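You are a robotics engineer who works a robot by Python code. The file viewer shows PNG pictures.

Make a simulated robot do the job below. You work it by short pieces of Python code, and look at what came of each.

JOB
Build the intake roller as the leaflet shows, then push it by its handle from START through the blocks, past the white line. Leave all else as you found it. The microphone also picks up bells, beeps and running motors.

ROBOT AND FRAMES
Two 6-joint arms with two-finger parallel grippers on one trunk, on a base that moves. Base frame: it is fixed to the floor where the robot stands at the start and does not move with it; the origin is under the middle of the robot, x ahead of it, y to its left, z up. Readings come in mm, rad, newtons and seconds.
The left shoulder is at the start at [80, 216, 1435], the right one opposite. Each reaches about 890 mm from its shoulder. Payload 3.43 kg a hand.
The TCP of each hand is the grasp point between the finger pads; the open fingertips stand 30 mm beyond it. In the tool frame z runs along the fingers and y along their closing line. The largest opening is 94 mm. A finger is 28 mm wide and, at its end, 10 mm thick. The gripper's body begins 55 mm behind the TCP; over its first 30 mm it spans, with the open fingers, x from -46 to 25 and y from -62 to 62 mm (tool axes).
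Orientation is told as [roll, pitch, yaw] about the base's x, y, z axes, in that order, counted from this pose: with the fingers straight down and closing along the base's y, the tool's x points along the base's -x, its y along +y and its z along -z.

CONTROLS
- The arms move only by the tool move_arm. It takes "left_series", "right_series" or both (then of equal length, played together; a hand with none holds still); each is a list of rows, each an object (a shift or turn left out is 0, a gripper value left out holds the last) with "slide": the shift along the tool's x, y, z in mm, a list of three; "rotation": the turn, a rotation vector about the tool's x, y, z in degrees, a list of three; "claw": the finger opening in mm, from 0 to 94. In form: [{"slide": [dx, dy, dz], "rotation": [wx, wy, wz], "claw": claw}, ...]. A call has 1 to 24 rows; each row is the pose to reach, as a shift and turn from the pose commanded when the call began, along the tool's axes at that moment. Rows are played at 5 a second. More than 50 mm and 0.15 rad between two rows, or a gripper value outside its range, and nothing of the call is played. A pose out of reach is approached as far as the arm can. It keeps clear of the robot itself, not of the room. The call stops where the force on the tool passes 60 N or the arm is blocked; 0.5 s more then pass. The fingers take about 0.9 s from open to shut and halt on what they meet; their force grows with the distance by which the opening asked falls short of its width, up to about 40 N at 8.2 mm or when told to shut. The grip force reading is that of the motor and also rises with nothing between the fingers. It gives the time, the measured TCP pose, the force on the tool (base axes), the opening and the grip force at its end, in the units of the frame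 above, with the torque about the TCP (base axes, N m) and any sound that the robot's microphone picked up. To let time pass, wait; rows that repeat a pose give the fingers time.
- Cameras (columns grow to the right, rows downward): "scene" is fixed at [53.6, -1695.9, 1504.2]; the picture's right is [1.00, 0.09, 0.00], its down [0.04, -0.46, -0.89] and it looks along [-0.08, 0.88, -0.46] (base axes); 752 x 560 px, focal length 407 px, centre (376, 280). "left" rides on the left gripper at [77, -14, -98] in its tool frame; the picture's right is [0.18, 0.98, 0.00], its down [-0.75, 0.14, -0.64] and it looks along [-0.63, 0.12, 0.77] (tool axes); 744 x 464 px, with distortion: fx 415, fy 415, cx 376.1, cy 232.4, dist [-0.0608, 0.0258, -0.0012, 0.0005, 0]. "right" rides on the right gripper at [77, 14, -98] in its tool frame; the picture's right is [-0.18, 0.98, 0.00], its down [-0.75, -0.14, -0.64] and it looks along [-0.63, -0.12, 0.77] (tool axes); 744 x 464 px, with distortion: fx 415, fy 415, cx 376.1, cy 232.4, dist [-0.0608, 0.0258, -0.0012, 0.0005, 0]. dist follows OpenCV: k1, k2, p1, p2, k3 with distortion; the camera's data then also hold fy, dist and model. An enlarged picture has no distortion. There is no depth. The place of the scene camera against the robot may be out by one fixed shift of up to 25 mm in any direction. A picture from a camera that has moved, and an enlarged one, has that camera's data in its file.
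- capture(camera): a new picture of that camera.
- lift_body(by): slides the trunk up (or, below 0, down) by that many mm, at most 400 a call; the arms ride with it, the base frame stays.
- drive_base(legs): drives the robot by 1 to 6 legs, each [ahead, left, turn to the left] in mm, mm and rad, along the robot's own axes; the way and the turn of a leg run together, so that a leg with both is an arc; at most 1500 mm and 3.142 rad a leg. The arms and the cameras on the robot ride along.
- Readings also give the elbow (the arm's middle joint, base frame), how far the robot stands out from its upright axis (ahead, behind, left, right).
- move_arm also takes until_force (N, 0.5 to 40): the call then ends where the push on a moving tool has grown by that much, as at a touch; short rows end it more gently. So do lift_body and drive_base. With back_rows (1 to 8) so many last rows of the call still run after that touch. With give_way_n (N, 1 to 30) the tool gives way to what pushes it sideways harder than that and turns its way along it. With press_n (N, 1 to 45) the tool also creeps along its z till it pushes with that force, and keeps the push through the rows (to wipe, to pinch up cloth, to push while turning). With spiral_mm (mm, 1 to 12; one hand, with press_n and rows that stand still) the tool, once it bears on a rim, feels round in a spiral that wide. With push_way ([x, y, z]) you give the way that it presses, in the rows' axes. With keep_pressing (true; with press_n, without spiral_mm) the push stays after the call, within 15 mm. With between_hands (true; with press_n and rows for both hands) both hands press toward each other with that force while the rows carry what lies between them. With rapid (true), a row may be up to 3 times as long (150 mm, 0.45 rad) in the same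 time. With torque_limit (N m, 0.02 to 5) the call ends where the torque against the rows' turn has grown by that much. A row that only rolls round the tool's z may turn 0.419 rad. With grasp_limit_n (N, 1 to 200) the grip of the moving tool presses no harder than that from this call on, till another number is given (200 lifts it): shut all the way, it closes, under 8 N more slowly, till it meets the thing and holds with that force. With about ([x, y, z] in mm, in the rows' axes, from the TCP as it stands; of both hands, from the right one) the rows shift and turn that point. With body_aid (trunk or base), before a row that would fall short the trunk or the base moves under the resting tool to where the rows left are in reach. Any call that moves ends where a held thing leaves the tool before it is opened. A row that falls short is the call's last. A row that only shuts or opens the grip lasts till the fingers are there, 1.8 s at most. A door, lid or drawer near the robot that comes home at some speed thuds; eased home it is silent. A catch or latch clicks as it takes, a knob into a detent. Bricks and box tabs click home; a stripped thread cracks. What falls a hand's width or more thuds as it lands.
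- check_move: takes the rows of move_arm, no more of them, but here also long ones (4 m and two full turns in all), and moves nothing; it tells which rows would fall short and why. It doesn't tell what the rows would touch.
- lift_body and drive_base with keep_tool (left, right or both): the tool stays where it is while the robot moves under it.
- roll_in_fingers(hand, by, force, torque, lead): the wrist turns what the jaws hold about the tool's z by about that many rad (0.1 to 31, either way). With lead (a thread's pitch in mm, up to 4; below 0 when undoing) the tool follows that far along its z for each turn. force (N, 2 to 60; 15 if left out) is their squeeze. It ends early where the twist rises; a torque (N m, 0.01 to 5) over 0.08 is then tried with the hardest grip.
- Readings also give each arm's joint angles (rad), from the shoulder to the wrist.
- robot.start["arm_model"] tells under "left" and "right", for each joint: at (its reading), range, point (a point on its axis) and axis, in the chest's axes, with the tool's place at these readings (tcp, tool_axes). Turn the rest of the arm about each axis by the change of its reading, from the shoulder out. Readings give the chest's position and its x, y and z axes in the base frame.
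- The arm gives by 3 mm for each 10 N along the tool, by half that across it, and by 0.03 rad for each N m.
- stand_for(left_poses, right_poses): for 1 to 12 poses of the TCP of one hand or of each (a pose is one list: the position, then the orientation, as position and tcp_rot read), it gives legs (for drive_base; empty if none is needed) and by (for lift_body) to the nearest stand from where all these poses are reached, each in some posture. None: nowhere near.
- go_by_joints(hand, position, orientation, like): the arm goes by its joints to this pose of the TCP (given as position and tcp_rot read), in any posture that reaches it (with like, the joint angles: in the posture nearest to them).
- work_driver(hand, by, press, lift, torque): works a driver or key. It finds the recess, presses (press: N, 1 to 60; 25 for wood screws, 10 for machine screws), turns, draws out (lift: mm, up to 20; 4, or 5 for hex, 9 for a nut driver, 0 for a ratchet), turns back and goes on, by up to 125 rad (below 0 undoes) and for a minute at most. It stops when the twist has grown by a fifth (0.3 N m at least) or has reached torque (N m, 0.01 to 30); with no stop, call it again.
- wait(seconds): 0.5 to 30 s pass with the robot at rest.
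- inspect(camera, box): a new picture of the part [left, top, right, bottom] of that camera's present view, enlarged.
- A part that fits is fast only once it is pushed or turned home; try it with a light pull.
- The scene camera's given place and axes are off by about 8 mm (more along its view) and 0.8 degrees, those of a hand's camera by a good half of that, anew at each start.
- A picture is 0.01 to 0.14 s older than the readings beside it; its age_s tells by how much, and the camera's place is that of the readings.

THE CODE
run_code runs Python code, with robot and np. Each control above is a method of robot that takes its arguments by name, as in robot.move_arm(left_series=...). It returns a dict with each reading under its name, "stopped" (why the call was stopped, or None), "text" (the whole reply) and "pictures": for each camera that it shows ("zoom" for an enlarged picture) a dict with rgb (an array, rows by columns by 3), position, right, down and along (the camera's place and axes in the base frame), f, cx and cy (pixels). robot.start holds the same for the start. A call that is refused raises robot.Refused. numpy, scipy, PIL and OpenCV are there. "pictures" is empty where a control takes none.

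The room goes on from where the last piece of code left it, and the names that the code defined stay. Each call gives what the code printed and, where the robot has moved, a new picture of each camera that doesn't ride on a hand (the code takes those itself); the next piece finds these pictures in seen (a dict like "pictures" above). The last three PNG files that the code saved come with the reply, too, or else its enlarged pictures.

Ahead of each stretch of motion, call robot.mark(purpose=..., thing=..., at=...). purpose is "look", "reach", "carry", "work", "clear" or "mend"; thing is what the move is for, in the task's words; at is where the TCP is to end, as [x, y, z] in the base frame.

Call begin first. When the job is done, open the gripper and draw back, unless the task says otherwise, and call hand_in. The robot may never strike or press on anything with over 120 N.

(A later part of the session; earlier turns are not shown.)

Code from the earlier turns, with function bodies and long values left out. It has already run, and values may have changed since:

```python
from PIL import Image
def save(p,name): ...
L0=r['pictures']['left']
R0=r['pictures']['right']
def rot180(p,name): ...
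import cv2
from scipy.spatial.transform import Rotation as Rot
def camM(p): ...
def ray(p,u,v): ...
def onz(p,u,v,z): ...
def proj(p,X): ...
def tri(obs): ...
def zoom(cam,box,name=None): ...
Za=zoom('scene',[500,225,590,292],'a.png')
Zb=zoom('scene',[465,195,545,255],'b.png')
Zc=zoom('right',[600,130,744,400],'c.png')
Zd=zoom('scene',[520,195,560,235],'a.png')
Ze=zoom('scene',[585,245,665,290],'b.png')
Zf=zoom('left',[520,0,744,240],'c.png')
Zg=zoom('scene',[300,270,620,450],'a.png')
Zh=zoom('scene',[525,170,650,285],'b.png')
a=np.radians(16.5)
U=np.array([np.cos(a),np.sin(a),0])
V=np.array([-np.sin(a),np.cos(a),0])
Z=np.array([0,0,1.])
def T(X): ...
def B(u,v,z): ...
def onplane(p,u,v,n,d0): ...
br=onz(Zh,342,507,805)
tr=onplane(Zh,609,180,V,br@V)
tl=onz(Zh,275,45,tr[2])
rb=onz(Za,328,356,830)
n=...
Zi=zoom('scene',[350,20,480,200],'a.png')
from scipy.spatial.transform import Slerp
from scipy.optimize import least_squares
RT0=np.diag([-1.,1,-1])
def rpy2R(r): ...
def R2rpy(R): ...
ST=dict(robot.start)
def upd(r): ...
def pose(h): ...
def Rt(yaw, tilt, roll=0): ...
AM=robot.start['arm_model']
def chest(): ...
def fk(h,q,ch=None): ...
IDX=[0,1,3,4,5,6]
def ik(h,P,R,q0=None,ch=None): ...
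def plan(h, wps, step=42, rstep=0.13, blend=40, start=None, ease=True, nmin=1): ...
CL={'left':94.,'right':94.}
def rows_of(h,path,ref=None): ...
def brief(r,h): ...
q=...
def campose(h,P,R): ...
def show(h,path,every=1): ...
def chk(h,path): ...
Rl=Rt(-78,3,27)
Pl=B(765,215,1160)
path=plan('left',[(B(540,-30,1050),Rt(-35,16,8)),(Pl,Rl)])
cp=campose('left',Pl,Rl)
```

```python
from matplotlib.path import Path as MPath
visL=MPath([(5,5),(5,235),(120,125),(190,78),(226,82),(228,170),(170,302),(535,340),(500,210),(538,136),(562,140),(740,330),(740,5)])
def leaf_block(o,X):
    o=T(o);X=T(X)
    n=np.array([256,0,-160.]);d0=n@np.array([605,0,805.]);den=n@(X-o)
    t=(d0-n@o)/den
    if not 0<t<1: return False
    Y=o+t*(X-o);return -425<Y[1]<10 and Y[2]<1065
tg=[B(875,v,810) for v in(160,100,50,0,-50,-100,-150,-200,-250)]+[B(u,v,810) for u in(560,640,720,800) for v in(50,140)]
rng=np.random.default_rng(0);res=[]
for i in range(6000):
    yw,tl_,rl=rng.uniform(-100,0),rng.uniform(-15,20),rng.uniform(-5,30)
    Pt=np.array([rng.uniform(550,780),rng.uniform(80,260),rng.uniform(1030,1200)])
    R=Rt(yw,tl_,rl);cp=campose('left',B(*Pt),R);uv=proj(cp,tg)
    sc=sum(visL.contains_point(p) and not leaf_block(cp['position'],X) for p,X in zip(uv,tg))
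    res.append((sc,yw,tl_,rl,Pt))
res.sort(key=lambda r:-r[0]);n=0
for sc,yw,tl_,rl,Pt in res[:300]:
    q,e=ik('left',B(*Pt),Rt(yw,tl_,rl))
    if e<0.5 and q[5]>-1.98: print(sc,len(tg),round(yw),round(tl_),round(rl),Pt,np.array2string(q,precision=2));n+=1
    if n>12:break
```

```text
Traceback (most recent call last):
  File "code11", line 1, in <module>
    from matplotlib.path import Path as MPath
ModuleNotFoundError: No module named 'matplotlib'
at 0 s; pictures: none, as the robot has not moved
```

```python
visL=np.array([(5,5),(5,235),(120,125),(190,78),(226,82),(228,170),(170,302),(535,340),(500,210),(538,136),(562,140),(740,330),(740,5)],np.float32)
def invis(p): return cv2.pointPolygonTest(visL,(float(p[0]),float(p[1])),False)>0
def leaf_block(o,X):
    o=T(o);X=T(X)
    n=np.array([256,0,-160.]);d0=n@np.array([605,0,805.]);den=n@(X-o)
    t=(d0-n@o)/den
    if not 0<t<1: return False
    Y=o+t*(X-o);return -425<Y[1]<10 and Y[2]<1065
tg=[B(875,v,810) for v in(160,100,50,0,-50,-100,-150,-200,-250)]+[B(u,v,810) for u in(560,640,720,800) for v in(50,140)]
rng=np.random.default_rng(0);res=[]
for i in range(6000):
    yw,tl_,rl=rng.uniform(-100,0),rng.uniform(-15,20),rng.uniform(-5,30)
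    Pt=np.array([rng.uniform(550,780),rng.uniform(80,260),rng.uniform(1030,1200)])
    R=Rt(yw,tl_,rl);cp=campose('left',B(*Pt),R);uv=proj(cp,tg)
    sc=sum(invis(p) and not leaf_block(cp['position'],X) for p,X in zip(uv,tg))
    res.append((sc,yw,tl_,rl,Pt))
res.sort(key=lambda r:-r[0]);n=0
for sc,yw,tl_,rl,Pt in res[:300]:
    q,e=ik('left',B(*Pt),Rt(yw,tl_,rl))
    if e<0.5 and q[5]>-1.98: print(sc,len(tg),round(yw),round(tl_),round(rl),Pt,np.array2string(q,precision=2));n+=1
    if n>12:break
```

```text
17 17 -84 10 14 [ 585.   188.8 1057.3] [ 0.38  0.24  0.    1.98  0.19 -1.96 -1.49]
17 17 -89 5 1 [ 770.7  220.3 1143.7] [ 0.38  0.98  0.    0.97  0.1  -1.93 -1.61]
16 17 -92 14 23 [ 605.1  237.8 1040. ] [ 0.55  0.22  0.    1.9   0.36 -1.8  -1.77]
16 17 -81 15 15 [ 661.4  241.8 1044.6] [ 0.51  0.41  0.    1.65  0.29 -1.81 -1.56]
16 17 -72 10 14 [ 651.2  198.2 1032.3] [ 0.36  0.36  0.    1.72  0.11 -1.79 -1.31]
16 17 -95 8 29 [ 564.8  216.8 1068.9] [ 0.5   0.09  0.    2.16  0.28 -1.79 -1.78]
16 17 -92 9 5 [ 743.4  242.8 1119.3] [ 0.44  0.84  0.    1.17  0.18 -1.95 -1.69]
16 17 -91 5 24 [ 554.8  208.8 1064.3] [ 0.42  0.09  0.    2.17  0.15 -1.86 -1.66]
16 17 -92 13 3 [ 697.7  251.2 1050.5] [ 0.5   0.66  0.    1.27  0.26 -1.92 -1.73]
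16 17 -75 19 18 [ 573.8  218.2 1035.1] [ 0.51  0.13  0.    2.01  0.33 -1.8  -1.46]
16 17 -93 5 16 [ 631.3  209.3 1072.9] [ 0.39  0.36  0.    1.85  0.13 -1.94 -1.67]
16 17 -96 3 0 [ 765.1  258.2 1148.9] [ 0.42  1.01  0.    0.93  0.06 -1.96 -1.78]
16 17 -70 16 18 [ 562.1  245.  1061. ] [ 0.55  0.14  0.    2.1   0.26 -1.89 -1.4 ]
at 0 s; pictures: none, as the robot has not moved
```

```python
PICS=[]
def cap(h,name=None):
    r=robot.capture(camera=h);p=r['pictures'][h]
    if h!='scene':
        p['hand']=h;p['P'],p['R']=pose(h);p['w']=ST[h+'_gripper_width'];p['id']=len(PICS);PICS.append(p)
    if name: save(p,name)
    return p
for p,h in((L0,'left'),(R0,'right')):
    p['hand']=h;p['P'],p['R']=pose(h);p['w']=94;p['id']=len(PICS);PICS.append(p)
def go(h,path,quiet=False,**kw):
    r=None
    for i in range(0,len(path),24):
        seg=path[i:i+24]
        r=upd(robot.move_arm(**{h+'_series':rows_of(h,seg)},**kw));CL[h]=seg[-1][2]
        if r['stopped']: break
    if not quiet:
        brief(r,h);P,R=pose(h);print('   off',T(P-path[-1][0]),np.round(np.degrees(Rot.from_matrix(R@path[-1][1].T).as_rotvec()),2))
    return r
Rl=Rt(-84,10,14);Pl=B(605,195,1058)
path=plan('left',[(B(500,-30,1025),Rt(-40,12,7)),(Pl,Rl)])
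show('left',path,4)
if 'every row' in chk('left',path):
    robot.mark(purpose='look',thing='parts behind the leaflet',at=Pl.tolist())
    r=go('left',path);print(r['text'])
    L1=cap('left','a.png')
```

```text
0 [ 442.6 -140.5 1001.5] [-0.54  0.29  1.74 -0.03 -2.01  0.47] err 0.4 elb [ 231.7   81.1 1097.8] wr [ 435.4 -140.3 1206.1]
4 [ 512.6   -2.9 1028.9] [-0.21  0.14  2.03 -0.07 -1.92 -0.34] err 0.0 elb [ 213.1  142.7 1080.4] wr [ 463.     8.1 1227.5]
8 [ 581.7  145.1 1050.7] [ 0.25  0.22  1.99  0.12 -1.94 -1.22] err 0.0 elb [ 251.4  179.6 1088.4] wr [ 528.8  170.3 1247.1]
10 [ 605.  195. 1058.] [ 0.39  0.29  1.91  0.19 -1.95 -1.5 ] err 0.0 elb [ 275.3  197.3 1097.5] wr [ 552.7  225.3 1253.9]
every row is in reach
t 2.7 stop None | T [ 603.5  195.6 1059.9] rpy [ 14.3  -9.7 -69.8] F [0.6, 0.5, -0.1] w 94.0 gf 0.1
  > left joints allow a turn about the tool's z of: [1.396, -4.363]
   off [-1.5  0.6  1.9] [-0.  -0.1  0.2]
time: 2.7
left_position: [523.1, 358.9, 1059.9]
left_tcp_rot: [0.249, -0.17, -1.218]
left_wrist_force: [0.6, 0.5, -0.1]
left_ft_torque: [0.02, -0.02, -0.01]
left_gripper_width: 94.0
left_gripper_force: 0.1
left_joint angles: [0.389, 0.284, 0.0, 1.918, 0.187, -1.95, -1.496]
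left_elbow: [208.2, 266.0, 1097.3]
right_position: [377.1, -469.0, 950.8]
right_tcp_rot: [0.003, 0.002, 0.0]
right_wrist_force: [-0.7, 0.0, -0.6]
right_ft_torque: [0.01, -0.01, -0.03]
right_gripper_width: 94.0
right_gripper_force: 0.1
right_joint angles: [0.707, 0.12, 0.0, 1.806, 0.0, -1.927, -0.707]
right_elbow: [141.6, -266.5, 1083.7]
left joints allow a turn about the tool's z of: [1.396, -4.363]
trunk travel left (down, up): [-767.0, 73.0]
robot x, y, heading: [0.4, -1.5, 0.007]
stands out: [588.0, 332.0, 460.0, 531.0]
chest position: [-0.1, -0.8, 1434.3]
chest axes: [[1.0, 0.0, -0.0001], [0.0, 1.0, 0.0001], [0.0001, -0.0001, 1.0]]
at 3 s; pictures: scene, a.png
```

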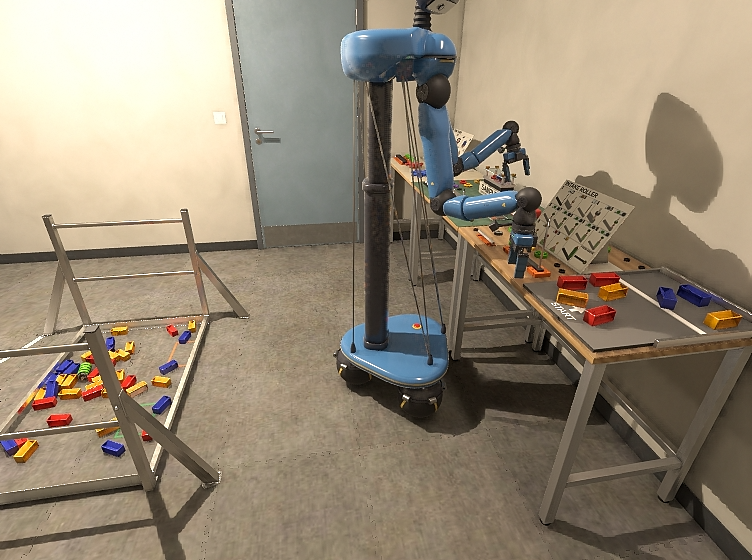

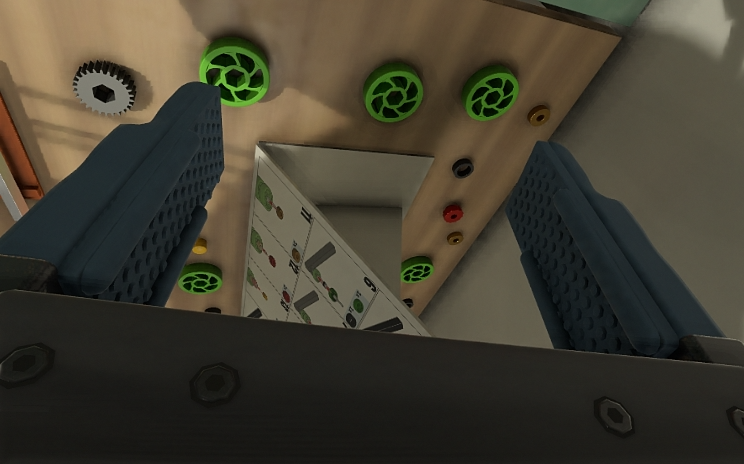

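```python
def zm(h,box,name=None):
    p=zoom(h,box,name)
    if h!='scene': p['hand']=h;p['P'],p['R']=pose(h);p['w']=ST[h+'_gripper_width'];p['id']=len(PICS);PICS.append(p)
    return p
Z1=zm('left',[370,145,530,320],'a.png')
Z2=zm('left',[350,40,580,185],'b.png')
Z3=zm('left',[50,20,290,170],'c.png')
print('gear',tri([(L0,703,66),(L1,103,94)]),'wheelC',tri([(L0,691,185),(L1,235,77)]),'wheelA',tri([(L0,312,185),(L1,200,279)]),'cap',tri([(L0,401,175),(L1,200,244)]))
zt=805
for n,(u,v,h) in dict(wD=(394,98,12),wE=(492,98,12),b1=(540,117,10),sp=(463,170,8),nut=(453,214,10),b2=(455,239,10),wF=(416,268,12),sp2=(408,303,8),leafBL=(258,143,0),baseBL=(434,157,3),supp=(402,207,3),tblBL=(622,37,0),tblback=(450,265,0),tblL=(500,3,0)).items():
    print(n,T(onz(L1,u,v,zt+h)))
```

```text
gear (array([430.5, 190.7, 811.9]), array([0.1, 0.1])) wheelC (array([518.1, 247.6, 811.2]), array([0.2, 0.2])) wheelA (array([576. , -60.4, 806.7]), array([3.5, 3.5])) cap (array([556.6,  10. , 802.6]), array([2.7, 2.7]))
wD [705.7  94.7 817. ]
wE [804.2 110.4 817. ]
b1 [874.3  97.  815. ]
sp [821.3  13.1 813. ]
nut [842.3 -60.5 815. ]
b2 [ 870.3 -112.3  815. ]
wF [ 835.1 -180.7  817. ]
sp2 [ 865.  -293.5  813. ]
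leafBL [591.2  18.9 805. ]
baseBL [780.3  23.9 808. ]
supp [771. -59. 808.]
tblBL [915.5 189.6 805. ]
tblback [ 902.8 -191.   805. ]
tblL [772.5 190.1 805. ]
at 3 s; pictures: a.png, b.png, c.png
```

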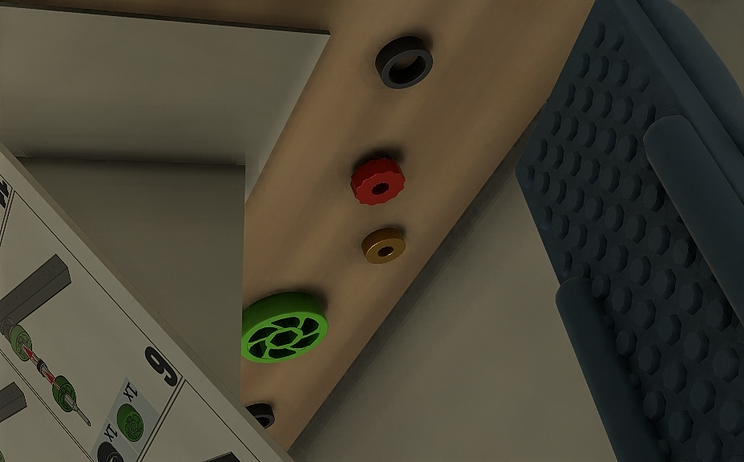

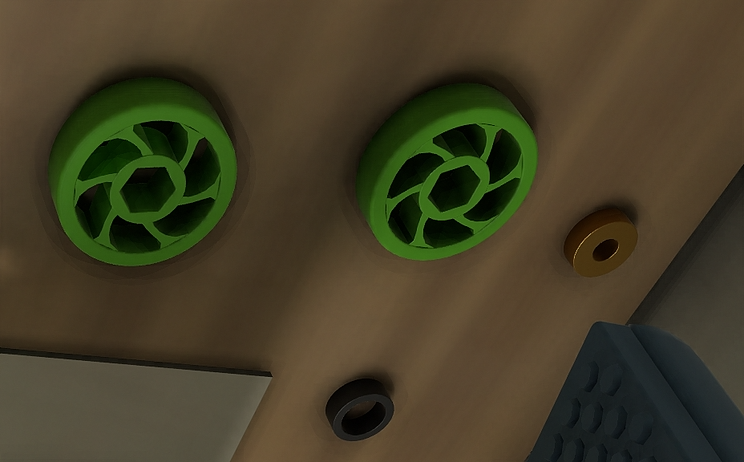

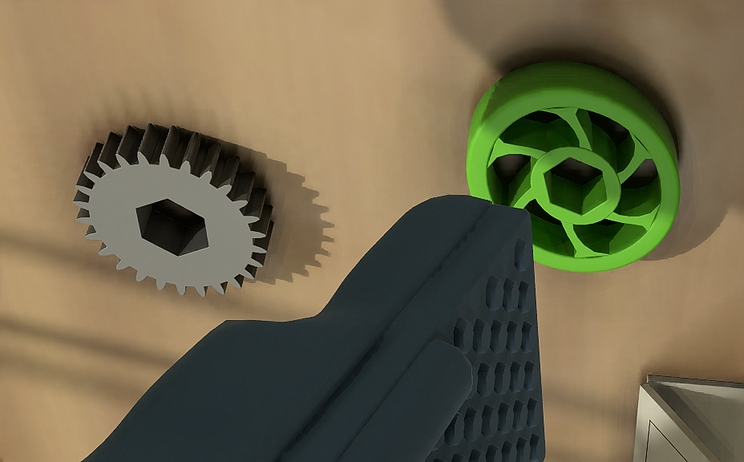

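```python
Sa=zoom('scene',[440,290,752,540],'a.png')
Sb=zoom('scene',[470,110,570,210],'b.png')
Sc=zoom('scene',[320,60,480,420],'c.png')
```

```text
at 3 s; pictures: a.png, b.png, c.png
```

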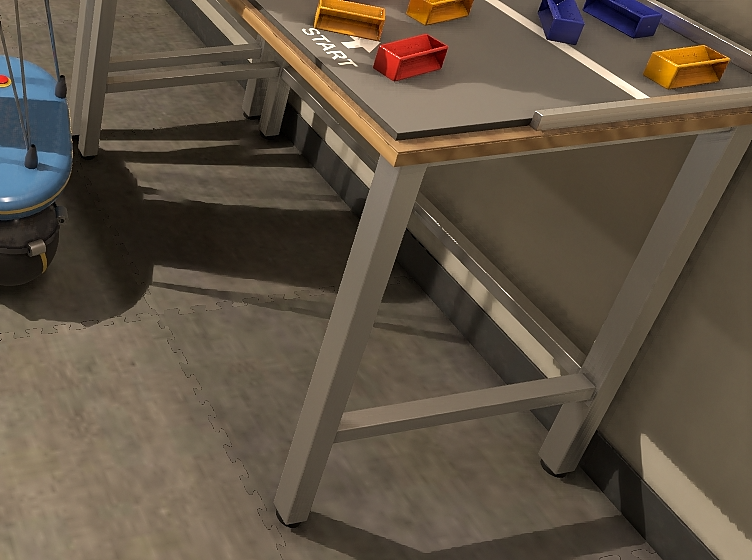

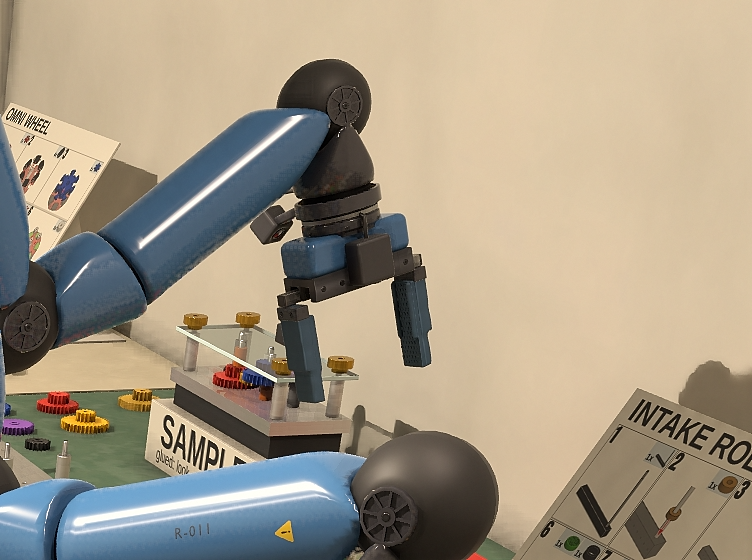

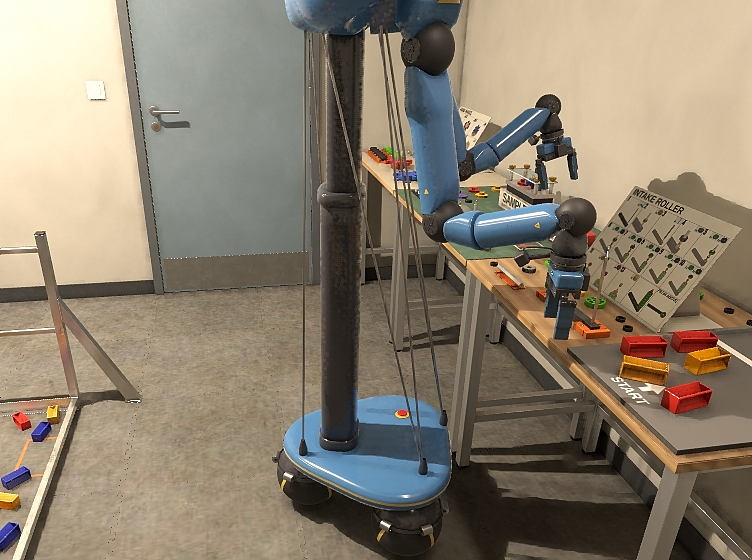

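```python
Z4=zm('left',[150,200,330,330],'a.png')
Z5=zm('left',[480,0,744,160],'b.png')
Z6=zm('right',[660,170,744,420],'c.png')
```

```text
at 3 s; pictures: a.png, b.png, c.png
```

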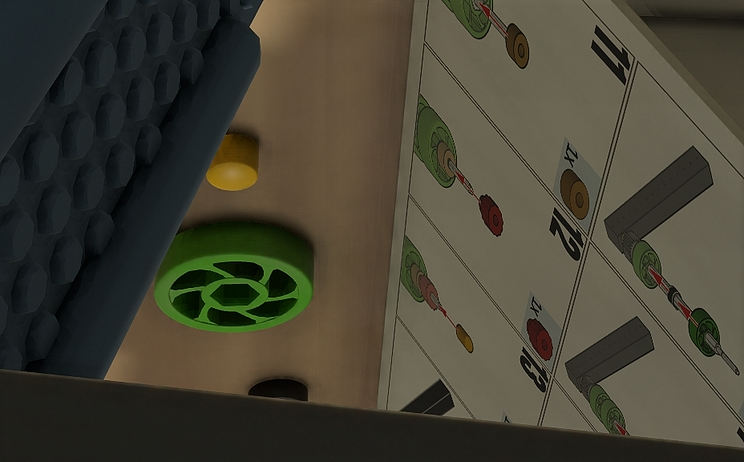

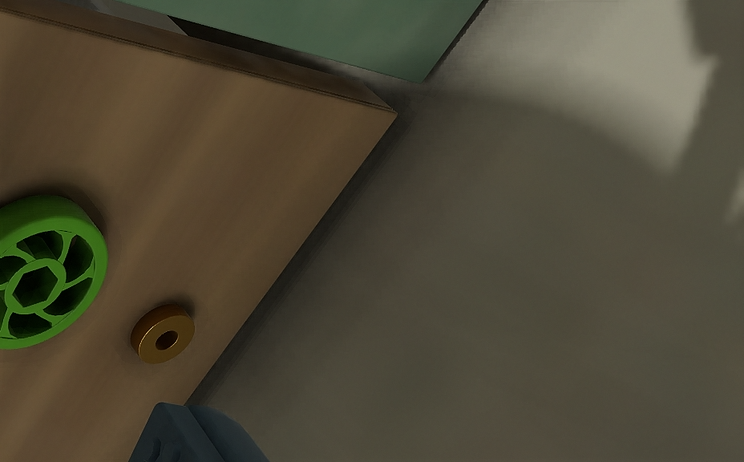

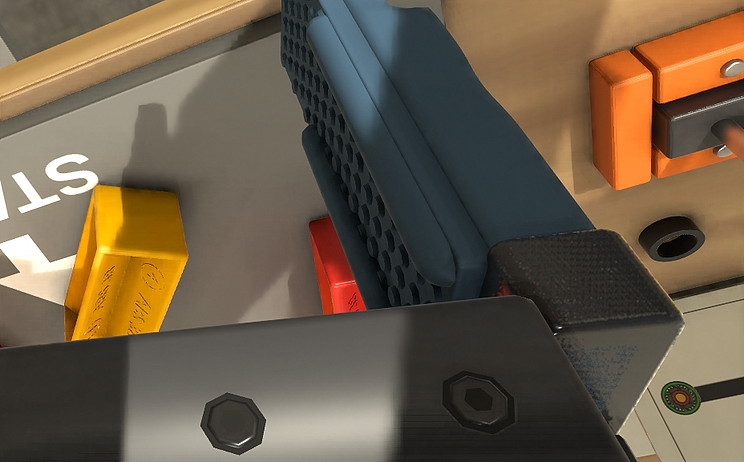

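```python
def mk(p,f,cx,cy):
    d=dict(p);d.pop('dist',None);d.update(f=f,fy=f,cx=cx,cy=cy);return d
La=mk(L0,740.3,698.3,428.4);Lb=mk(L0,814.6,323.7,466.3)
for p in(Zf,): p['hand']='left'
Zc['hand']='right'
def fl(u,v): return 743-u,461-v
DEL={'left':np.zeros(6),'right':np.zeros(6),'scene':np.zeros(6)}
def cor(p,D=None):
    d=(D or DEL)[p.get('hand','scene')];M=camM(p)
    q=dict(p);q['position']=np.array(p['position'])+M.T@d[:3]
    M2=Rot.from_rotvec(d[3:]).as_matrix().T@M
    q['right'],q['down'],q['along']=M2;return q
OBS={'gear':[(Zf,643,128),(Z3,172,227),(Zb,314,344)],
'wC':[(Zf,621,358),(Z3,577,186)],
'wA':[(La,*fl(158,116)),(Lb,*fl(546,88)),(Z4,234,294),(Za,342,236)],
'cap':[(Lb,*fl(371,106)),(Z4,232,177),(Za,273,189)],
'riv1':[(La,*fl(660,371)),(Za,272,367),(Zc,735,131)],
'riv2':[(La,*fl(583,243)),(Za,363,360),(Zc,726,208)],
'riv3':[(La,*fl(71,441)),(Lb,*fl(449,444)),(Za,73,200),(Zb,411,504)],
'sp_f2':[(Za,517,379),(Zc,684,296)],
'wF':[(Z1,287,338)],
'sp_b1':[(Z1,258,419),(Ze,394,198)],
'hc1':[(La,*fl(712,327)),(Zc,676,181),(Za,322,378)],
}
OBS.pop('wF')
def wrist(P,R): return P-205*R[:,2]
KN=[(Sb,324,105,wrist(*pose('left'))),(Sb,428,501,wrist(*pose('right'))),(Zi,435,222,np.array([79.8,-216.3,1434.5]))]
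names=list(OBS);X0=np.array([tri(OBS[n])[0] for n in names])
def resid(x):
    D={'left':x[:6],'right':x[6:12],'scene':x[12:18]};X=x[18:].reshape(-1,3);r=[]
    for n,Xp in zip(names,X):
        for p,u,v in OBS[n]:
            o,d=ray(cor(p,D),u,v);e=(Xp-o)-d*((Xp-o)@d);r+=list(e/(0.7 if p.get('hand') else 1.2))
    for p,u,v,Xp in KN:
        o,d=ray(cor(p,D),u,v);e=(Xp-o)-d*((Xp-o)@d);r+=list(e/2)
    I=names.index
    r+=[(X[I('wC'),2]-X[I('wA'),2])/.3,(X[I('riv1'),2]-X[I('riv2'),2])/.3,(X[I('riv1'),2]-X[I('riv3'),2])/.3,(X[I('sp_f2'),2]-X[I('sp_b1'),2])/.5]
    r+=list(x[:3]/3)+list(x[3:6]/.006)+list(x[6:9]/3)+list(x[9:12]/.006)+list(x[12:15]/15)+list(x[15:18]/.012)
    return np.array(r)
s=least_squares(resid,np.r_[np.zeros(18),X0.ravel()],loss='soft_l1',x_scale=np.r_[[1,1,1,.002,.002,.002]*3,np.ones(X0.size)])
DEL={'left':s.x[:6],'right':s.x[6:12],'scene':s.x[12:18]}
for k in DEL: print(k,DEL[k][:3],np.round(np.degrees(DEL[k][3:]),2))
for n,Xp in zip(names,s.x[18:].reshape(-1,3)): print(n,T(Xp),tri([(cor(p),u,v) for p,u,v in OBS[n]])[1])
for p,u,v,Xp in KN: print(proj(cor(p),Xp),u,v)
```

```text
left [-0.2  1.  13.5] [-0.4  0.2  0.4]
right [ 0.8 -4.9  0.9] [ 0.5 -0.  -0.2]
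scene [-10.4   8.3   0.9] [ 0.  -0.3 -0.8]
gear [476.3  54.8 812.3] [0.2 0.3 0.5]
wC [573.6  83.5 814.5] [0.3 0.3]
wA [ 539.7 -219.1  814.5] [0.7 0.5 0.2 0.7]
cap [ 540.6 -150.2  811.6] [0.1 0.2 0.3]
riv1 [ 417.1 -364.1  819.5] [0.5 0.3 0.7]
riv2 [ 463.2 -364.7  819.6] [0.1 0.1 0.2]
riv3 [ 418.  -165.   819.5] [0.5 0.4 0.4 0.4]
sp_f2 [ 540.1 -372.6  808.3] [0.4 0.4]
sp_b1 [ 873.3 -316.6  808.2] [0.1 0.1]
hc1 [ 428.3 -387.7  824.5] [0.4 0.7 0.3]
[325.1 106. ] 324 105
[426.8 502.8] 428 501
[434.7 222.1] 435 222
at 3 s; pictures: none, as the robot has not moved
```

```python
from PIL import ImageDraw
def draw(p,polys,name,col=(255,0,0),pts=None):
    im=Image.fromarray(np.asarray(p['rgb']).astype(np.uint8));d=ImageDraw.Draw(im);q=cor(p)
    for pl in polys:
        uv=np.atleast_2d(proj(q,pl))
        if len(uv)>1: d.line([tuple(x) for x in uv],fill=col,width=1)
        else: d.ellipse([uv[0][0]-2,uv[0][1]-2,uv[0][0]+2,uv[0][1]+2],outline=col)
    if name: im.save(name)
    return im
def fingers(h,p):
    P,R=p['P'],p['R'];w=p['w']/2
    return [[P+R@np.array(x) for x in [(14,s*w,-30),(14,s*w,30),(-14,s*w,30),(-14,s*w,-30)]] for s in(1,-1)]
ims=[]
for h,bs in(('left',[[140,60,300,240],[470,120,630,300]]),('right',[[150,160,310,340],[460,110,620,290]])):
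    row=[]
    for b in bs:
        p=zm(h,b);row.append(np.asarray(draw(p,fingers(h,p),None)))
    Image.fromarray(np.hstack(row)).save(h+'.png')
zt=801.5
for n,(p,u,v,z) in dict(wall1=(Sa,420,288,0),wall2=(Sa,640,556,0),wall3=(Sa,290,143,0),legFR=(Sa,292,522,0),legBR=(Sa,555,472,0),legFL=(Sa,88,157,0),tFR=(Sa,396,152,zt),tBL=(Z5,398,112,zt),tB=(Z5,190,402,zt),tB2=(Ze,630,290,zt),tB3=(Ze,220,62,zt),tFL=(Sc,466,260,zt),leafBR=(Zh,342,507,zt),leafBL=(Z3,645,380,zt),baseBL=(Z2,272,374,zt+3),suppL=(Z1,245,163,zt+3),suppR=(Ze,217,235,zt+3),b1=(Z2,605,249,zt+6),sp=(Z2,361,415,zt+7),nut=(Z1,380,188,zt+9),b2=(Z1,386,251,zt+6),wF=(Z1,287,338,zt+13),spR=(Ze,534,272,zt+7),wD=(Z2,147,189,zt+13),wE=(Z2,455,188,zt+13),spf1=(Za,478,329,zt+7),spL=(Zb,104,317,zt+7)).items():
    print(n,T(onz(cor(p),u,v,z)))
br=onz(cor(Zh),342,507,zt);tr=onplane(cor(Zh),609,180,V,br@V);print('TR',T(tr),'TL',T(onz(cor(Zh),275,45,tr[2])))
rb=onz(cor(Za),328,356,824.5);print('rod',T(rb),T(onplane(cor(Zd),510,328,V,rb@V)),T(onplane(cor(Zd),491,425,V,rb@V)))
```

```text
wall1 [ 927.7 -423.6    0. ]
wall2 [ 896.3 -995.8    0. ]
wall3 [926.6  91.2   0. ]
legFR [ 370.2 -845.1    0. ]
legBR [ 876.3 -845.6    0. ]
legFL [373.8 126.8   0. ]
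tFR [ 312.9 -875.6  801.5]
tBL [922.  176.7 801.5]
tB [924.8  49.2 801.5]
tB2 [ 917.6 -404.7  801.5]
tB3 [ 918.3 -147.8  801.5]
tFL [319.2 175.2 801.5]
leafBR [ 601.1 -402.9  801.5]
leafBL [597.2   9.2 801.5]
baseBL [787.1  12.2 804.5]
suppL [777.  -70.5 804.5]
suppR [ 774.8 -331.9  804.5]
b1 [885.7  81.1 807.5]
sp [828.7  -0.3 808.5]
nut [852.8 -78.9 810.5]
b2 [ 884.1 -134.2  807.5]
wF [ 850.5 -208.5  814.5]
spR [ 876.8 -394.9  808.5]
wD [711.4  84.4 814.5]
wE [810.3  99.1 814.5]
spf1 [ 552.2 -320.3  808.5]
spL [390.  118.6 808.5]
TR [ 752.9 -402.9 1062.2] TL [ 754.7   21.5 1062.2]
rod [ 443.1 -366.7  824.5] [ 441.9 -366.7 1022.6] [ 442.4 -366.7  996. ]
at 3 s; pictures: left.png, right.png
```

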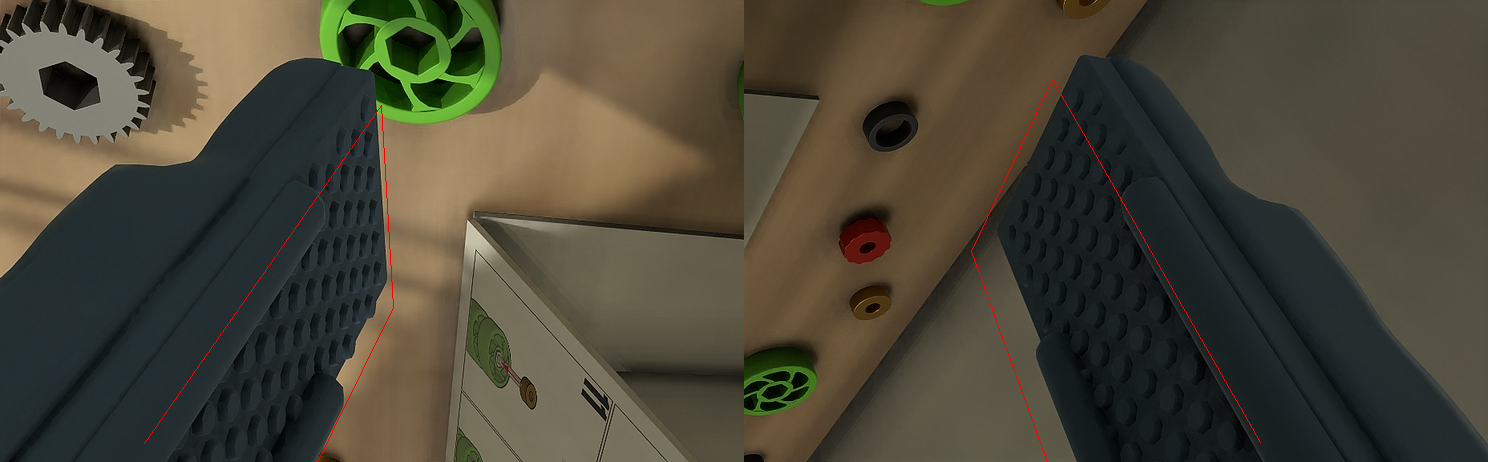

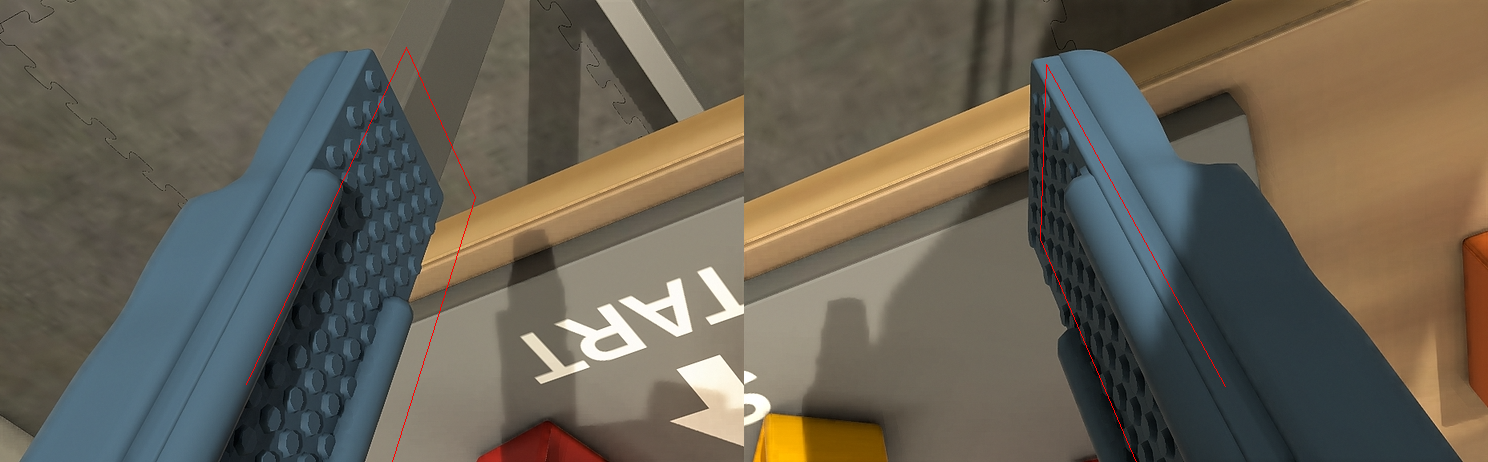

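```python
F1,F2,F3,F4=PICS[-4:]
FING=[(F1,375,71,(1,-1)),(F1,387,280,(-1,-1)),(F2,337,57,(1,1)),(F2,254,230,(-1,1)),(F3,372,51,(1,-1)),(F3,443,194,(-1,-1)),(F4,288,60,(1,1)),(F4,284,240,(-1,1))]
def resid2(x):
    D={'left':x[:6],'right':x[6:12],'scene':x[12:18]};fx,fy,fz=x[-3:]
    r=list(resid(x[:-3]))
    for p,u,v,(sx,sy) in FING:
        Xp=p['P']+p['R']@np.array([sx*fx,sy*fy,fz]);o,d=ray(cor(p,D),u,v);e=(Xp-o)-d*((Xp-o)@d);r+=list(e/.25)
    return np.array(r+[(fx-14)/.5,(fy-47.8)/.6,(fz-30)/.7])
s=least_squares(resid2,np.r_[s.x[:18+X0.size],14,48,30],loss='soft_l1',x_scale=np.r_[[1,1,1,.002,.002,.002]*3,np.ones(X0.size+3)])
DEL={'left':s.x[:6],'right':s.x[6:12],'scene':s.x[12:18]}
for k in DEL: print(k,DEL[k][:3],np.round(np.degrees(DEL[k][3:]),2))
print(s.x[-3:],resid2(s.x)[-27:-3].reshape(-1,3)*.25)
for n,Xp in zip(names,s.x[18:-3].reshape(-1,3)): print(n,T(Xp),tri([(cor(p),u,v) for p,u,v in OBS[n]])[1])
for p,u,v,Xp in KN: print(proj(cor(p),Xp),u,v)
zt=s.x[18+3*names.index('wA')+2]-12.7;print(zt)
for n,(p,u,v,z) in dict(wall1=(Sa,420,288,0),wall2=(Sa,640,556,0),wall3=(Sa,290,143,0),legFR=(Sa,292,522,0),legBR=(Sa,555,472,0),legFL=(Sa,88,157,0),tFR=(Sa,396,152,zt),tBL=(Z5,398,112,zt),tB=(Z5,190,402,zt),tB2=(Ze,630,290,zt),tB3=(Ze,220,62,zt),tFL=(Sc,466,260,zt),leafBR=(Zh,342,507,zt),leafBL=(Z3,645,380,zt),baseBL=(Z2,272,374,zt+3),suppL=(Z1,245,163,zt+3),suppR=(Ze,217,235,zt+3),b1=(Z2,605,249,zt+6),sp=(Z2,361,415,zt+7),nut=(Z1,380,188,zt+9),b2=(Z1,386,251,zt+6),wF=(Z1,287,338,zt+13),spR=(Ze,534,272,zt+7),wD=(Z2,147,189,zt+13),wE=(Z2,455,188,zt+13),spf1=(Za,478,329,zt+7),spL=(Zb,104,317,zt+7)).items():
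    print(n,T(onz(cor(p),u,v,z)))
br=onz(cor(Zh),342,507,zt);tr=onplane(cor(Zh),609,180,V,br@V);print('TR',T(tr),'TL',T(onz(cor(Zh),275,45,tr[2])))
rb=onz(cor(Za),328,356,zt+23);print('rod',T(rb),T(onplane(cor(Zd),510,328,V,rb@V)),T(onplane(cor(Zd),491,425,V,rb@V)))
```

```text
left [-2.6  3.9 16.6] [-0.4  0.5  0.4]
right [ 4.4 -6.3  1.9] [-0.1 -0.1 -0. ]
scene [-10.1   6.1   4.9] [-0.  -0.2 -1. ]
[13.7 48.2 30.1] [[ 0.  -0.1  0.1]
 [ 0.   0.   0. ]
 [ 0.   0.1 -0. ]
 [-0.1 -0.2  0. ]
 [-0.2 -0.  -0.1]
 [ 0.3  0.1  0.2]
 [ 0.2 -0.1  0.1]
 [-0.8  0.1 -0.6]]
gear [478.3  52.2 814.6] [0.3 0.4 0.4]
wC [574.8  80.9 816.6] [0.1 0.1]
wA [ 541.9 -219.3  816.5] [0.6 0.5 0.2 0.5]
cap [ 542.8 -151.1  813.5] [0.  0.2 0.2]
riv1 [ 420.6 -362.9  820.9] [1.  0.2 1.1]
riv2 [ 466.5 -363.4  820.9] [0.2 0.1 0.2]
riv3 [ 421.2 -166.1  820.9] [0.1 0.2 0.2 0.2]
sp_f2 [ 543.2 -371.5  810.3] [0.6 0.6]
sp_b1 [ 874.8 -316.6  810.3] [0.8 0.8]
hc1 [ 432.  -386.2  825.5] [0.1 0.3 0.3]
[323.5 106.2] 324 105
[424.7 505.1] 428 501
[433.9 221.1] 435 222
803.8498776768497
wall1 [ 936.8 -421.2    0. ]
wall2 [ 906.  -993.8    0. ]
wall3 [935.1  93.2   0. ]
legFR [ 377.7 -843.6    0. ]
legBR [ 885.6 -843.4    0. ]
legFL [380.7 126.9   0. ]
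tFR [ 315.6 -874.4  803.8]
tBL [921.2 174.4 803.8]
tB [924.4  47.5 803.8]
tB2 [ 921.6 -402.8  803.8]
tB3 [ 921.5 -147.   803.8]
tFL [320.3 169.  803.8]
leafBR [ 603.6 -402.7  803.8]
leafBL [598.2   7.3 803.8]
baseBL [787.   10.5 806.8]
suppL [777.4 -71.6 806.8]
suppR [ 777.8 -331.   806.8]
b1 [885.1  79.1 809.8]
sp [828.6  -1.9 810.8]
nut [852.8 -79.9 812.8]
b2 [ 884.3 -134.7  809.8]
wF [ 850.9 -208.4  816.8]
spR [ 880.6 -393.2  810.8]
wD [711.4  82.  816.8]
wE [809.7  96.9 816.8]
spf1 [ 554.3 -320.9  810.8]
spL [391.  113.5 810.8]
TR [ 753.9 -402.7 1064.7] TL [ 753.5   17.6 1064.7]
rod [ 444.9 -367.7  826.8] [ 442.8 -367.7 1024.5] [ 443.5 -367.7  998. ]
at 3 s; pictures: none, as the robot has not moved
```

```python
import itertools
def boxl(lo,hi):
    c=np.array(list(itertools.product(*zip(lo,hi))),float);E=[(i,j) for i in range(8) for j in range(i+1,8) if bin(i^j).count('1')==1]
    return [c[[i,j]] for i,j in E]
def circ(c,r,ax=(0,0,1),n=24):
    ax=np.array(ax,float);ax/=np.linalg.norm(ax);e1=np.cross(ax,[1,0,0] if abs(ax[0])<.9 else [0,1,0]);e1/=np.linalg.norm(e1);e2=np.cross(ax,e1);t=np.linspace(0,2*np.pi,n+1)
    return np.array(c)+r*(np.outer(np.cos(t),e1)+np.outer(np.sin(t),e2))
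def handlines(h,w):
    s=-1 if h=='left' else 1;o=[]
    o+=boxl((-14,w/2,-55),(14,w/2+15,30))+boxl((-14,-w/2-15,-55),(14,-w/2,30))
    o+=boxl((-25,-56,-105),(25,56,-55))+boxl((-46,-18,-105),(-25,18,-62))
    o+=[circ((0,0,-110),38),circ((0,0,-140),38)]
    o+=boxl((68,s*15-14,-124),(102,s*15+14,-90))
    return o
ims=[]
for h,b in(('left',[492,115,542,182]),('right',[485,183,555,282])):
    p=zoom('scene',b);P,R=pose(h)
    ls=[P+l@R.T for l in handlines(h,94)]+[circ(wrist(P,R),38,p['along'])]
    draw(p,ls,h+'.png');save(p,h+'0.png') if h=='left' else None
```

```text
at 3 s; pictures: left.png, left0.png, right.png
```

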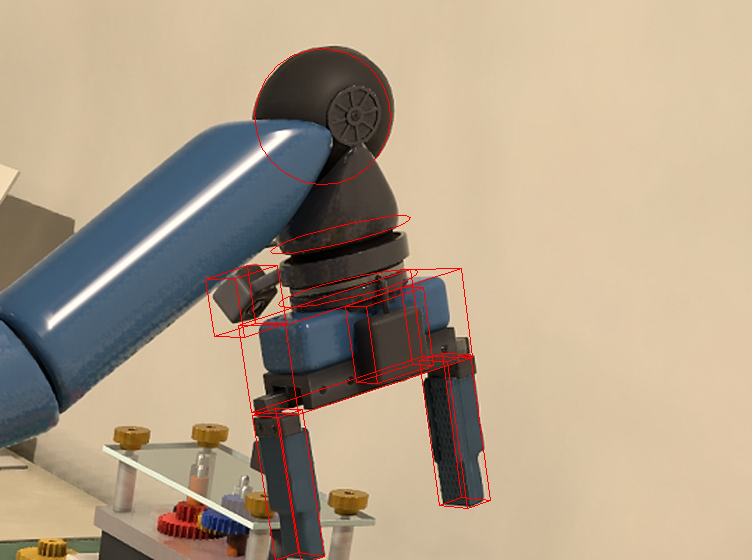

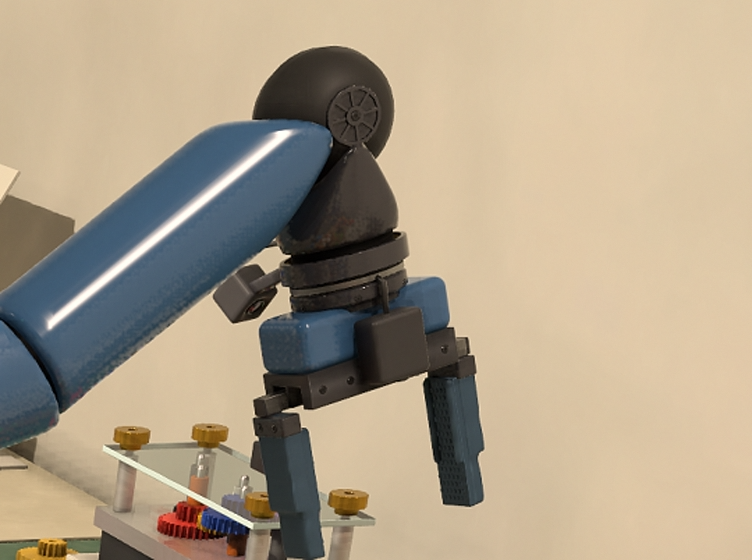

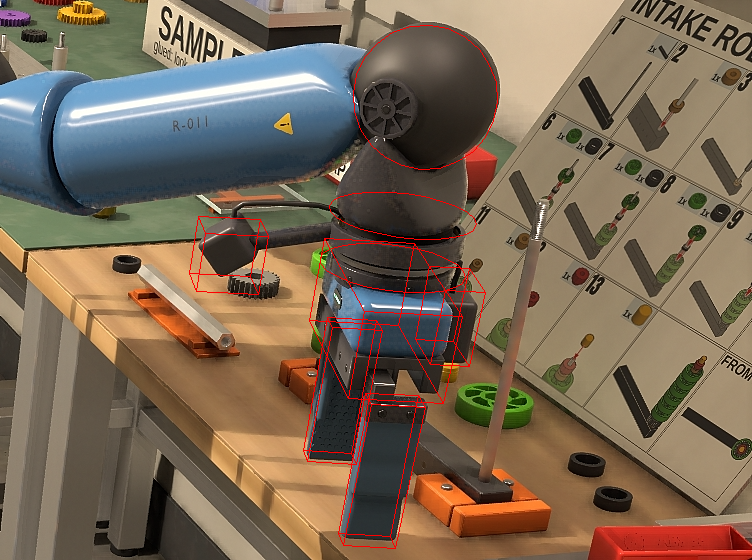

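```python
g=cor(Zg)
def fsym(x):
    return np.r_[proj(g,[x[0],-x[1],x[2]])-[305,290],proj(g,[x[0],x[1],x[2]])-[337,215]]
sf=least_squares(fsym,[200,138,260]);print('feet',sf.x,sf.fun)
zb=sf.x[2]
print('outline',[onz(g,u,v,zb-25)[:2] for u,v in[(349,270),(340,312),(290,340),(200,325),(110,285),(95,250),(150,192),(240,173),(300,180),(335,205)]])
print('ball',onz(g,283,362,100),onz(g,127,290,100),'r',54/g['f']*np.linalg.norm(onz(g,283,362,100)-g['position']))
g=cor(Sc);print('stay top',[onplane(g,381,30,np.array([0,1.,0]),y) for y in(0,-30,-60)],[onplane(g,389,30,np.array([0,1.,0]),y) for y in(0,30,60)])
print('col',onplane(g,322,260,np.array([0,1.,0]),0),onplane(g,358,260,np.array([0,1.,0]),0),'rear stay',onplane(g,304,440,np.array([0,1.,0]),0),onplane(g,305,40,np.array([0,1.,0]),0))
print('prop',T(onplane(cor(Ze),217,55,V,-331)),T(onplane(cor(Z1),243,400,V,-71)))
g=cor(Sa);print('stretcher',T(onplane(g,340,430,V,-845)),T(onplane(g,415,195,U,885)),'apron',T(onplane(g,428,165,V,-865)),T(onplane(g,375,170,U,360)))
g=cor(Ze);print('rail',T(onz(g,0,352,zt+20)),T(onz(g,715,285,zt+20)))
Sm=zoom('scene',[510,240,752,370]);g=cor(Sm)
print('mat',[T(onz(g,u,v,zt+6)) for u,v in[(40,211),(260,420),(466,177),(345,205),(600,370),(128,275),(205,325),(237,292)]])
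print('rails',[T(onz(g,u,v,zt+25)) for u,v in[(452,390),(752,360),(472,161),(752,298),(160,190)]])
print('blocks',[T(onz(g,u,v,zt+25)) for u,v in[(195,210),(295,200),(192,258),(320,238),(278,312),(487,257),(573,250),(662,325)]])
```

```text
feet [190.4 130.7 249.1] [ 16.7  -0.7 -18.6   0.8]
outline [array([253.4, -27.9]), array([ 228.1, -166.8]), array([ 128.2, -260.8]), array([ -48. , -238.9]), array([-244. , -138.9]), array([-296.5,  -24.8]), array([-207. ,  217.3]), array([  3.9, 329.8]), array([152.3, 316.2]), array([233.7, 216.8])]
ball [ 122.2 -188.5  100. ] [-231.     0.1  100. ] r 116.09540604595517
stay top [array([ -30.7,    0. , 1463.1]), array([ -29.4,  -30. , 1463.7]), array([ -28.1,  -60. , 1464.3])] [array([ -11.5,    0. , 1463.4]), array([ -12.5,   30. , 1462.9]), array([ -13.5,   60. , 1462.3])]
col [-172.3    0.   872.9] [-69.6   0.  878.3] rear stay [-231.3    0.   239.4] [-215.2    0.  1438.3]
prop [ 751.  -331.   892.7] [740.7 -71.  934.3]
stretcher [ 407.  -845.   227.8] [ 885.  -380.   232.5] apron [ 378.  -865.   767.9] [ 360.  -805.7  714.4]
rail [ 584.8 -449.   823.8] [ 921.6 -439.8  823.8]
mat [array([ 338.3, -444.8,  809.8]), array([ 333.3, -850.2,  809.8]), array([ 917.8, -444.5,  809.8]), array([ 710.4, -488.4,  809.8]), array([ 709.9, -834.1,  809.8]), array([ 358.6, -597.1,  809.8]), array([ 380.5, -700.2,  809.8]), array([ 453.4, -647.9,  809.8])]
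rails [array([ 514.8, -861. ,  828.8]), array([ 837.4, -866.1,  828.8]), array([ 924.4, -438.7,  828.8]), array([ 950. , -772. ,  828.8]), array([ 485.6, -450.7,  828.8])]
blocks [array([ 496. , -503.9,  828.8]), array([ 628.7, -499.5,  828.8]), array([ 425.1, -604.2,  828.8]), array([ 593.8, -586.6,  828.8]), array([ 445.2, -716.5,  828.8]), array([ 745.3, -653.7,  828.8]), array([ 852.7, -655.5,  828.8]), array([ 808.9, -800.1,  828.8])]
at 3 s; pictures: 047_zoom.png
```

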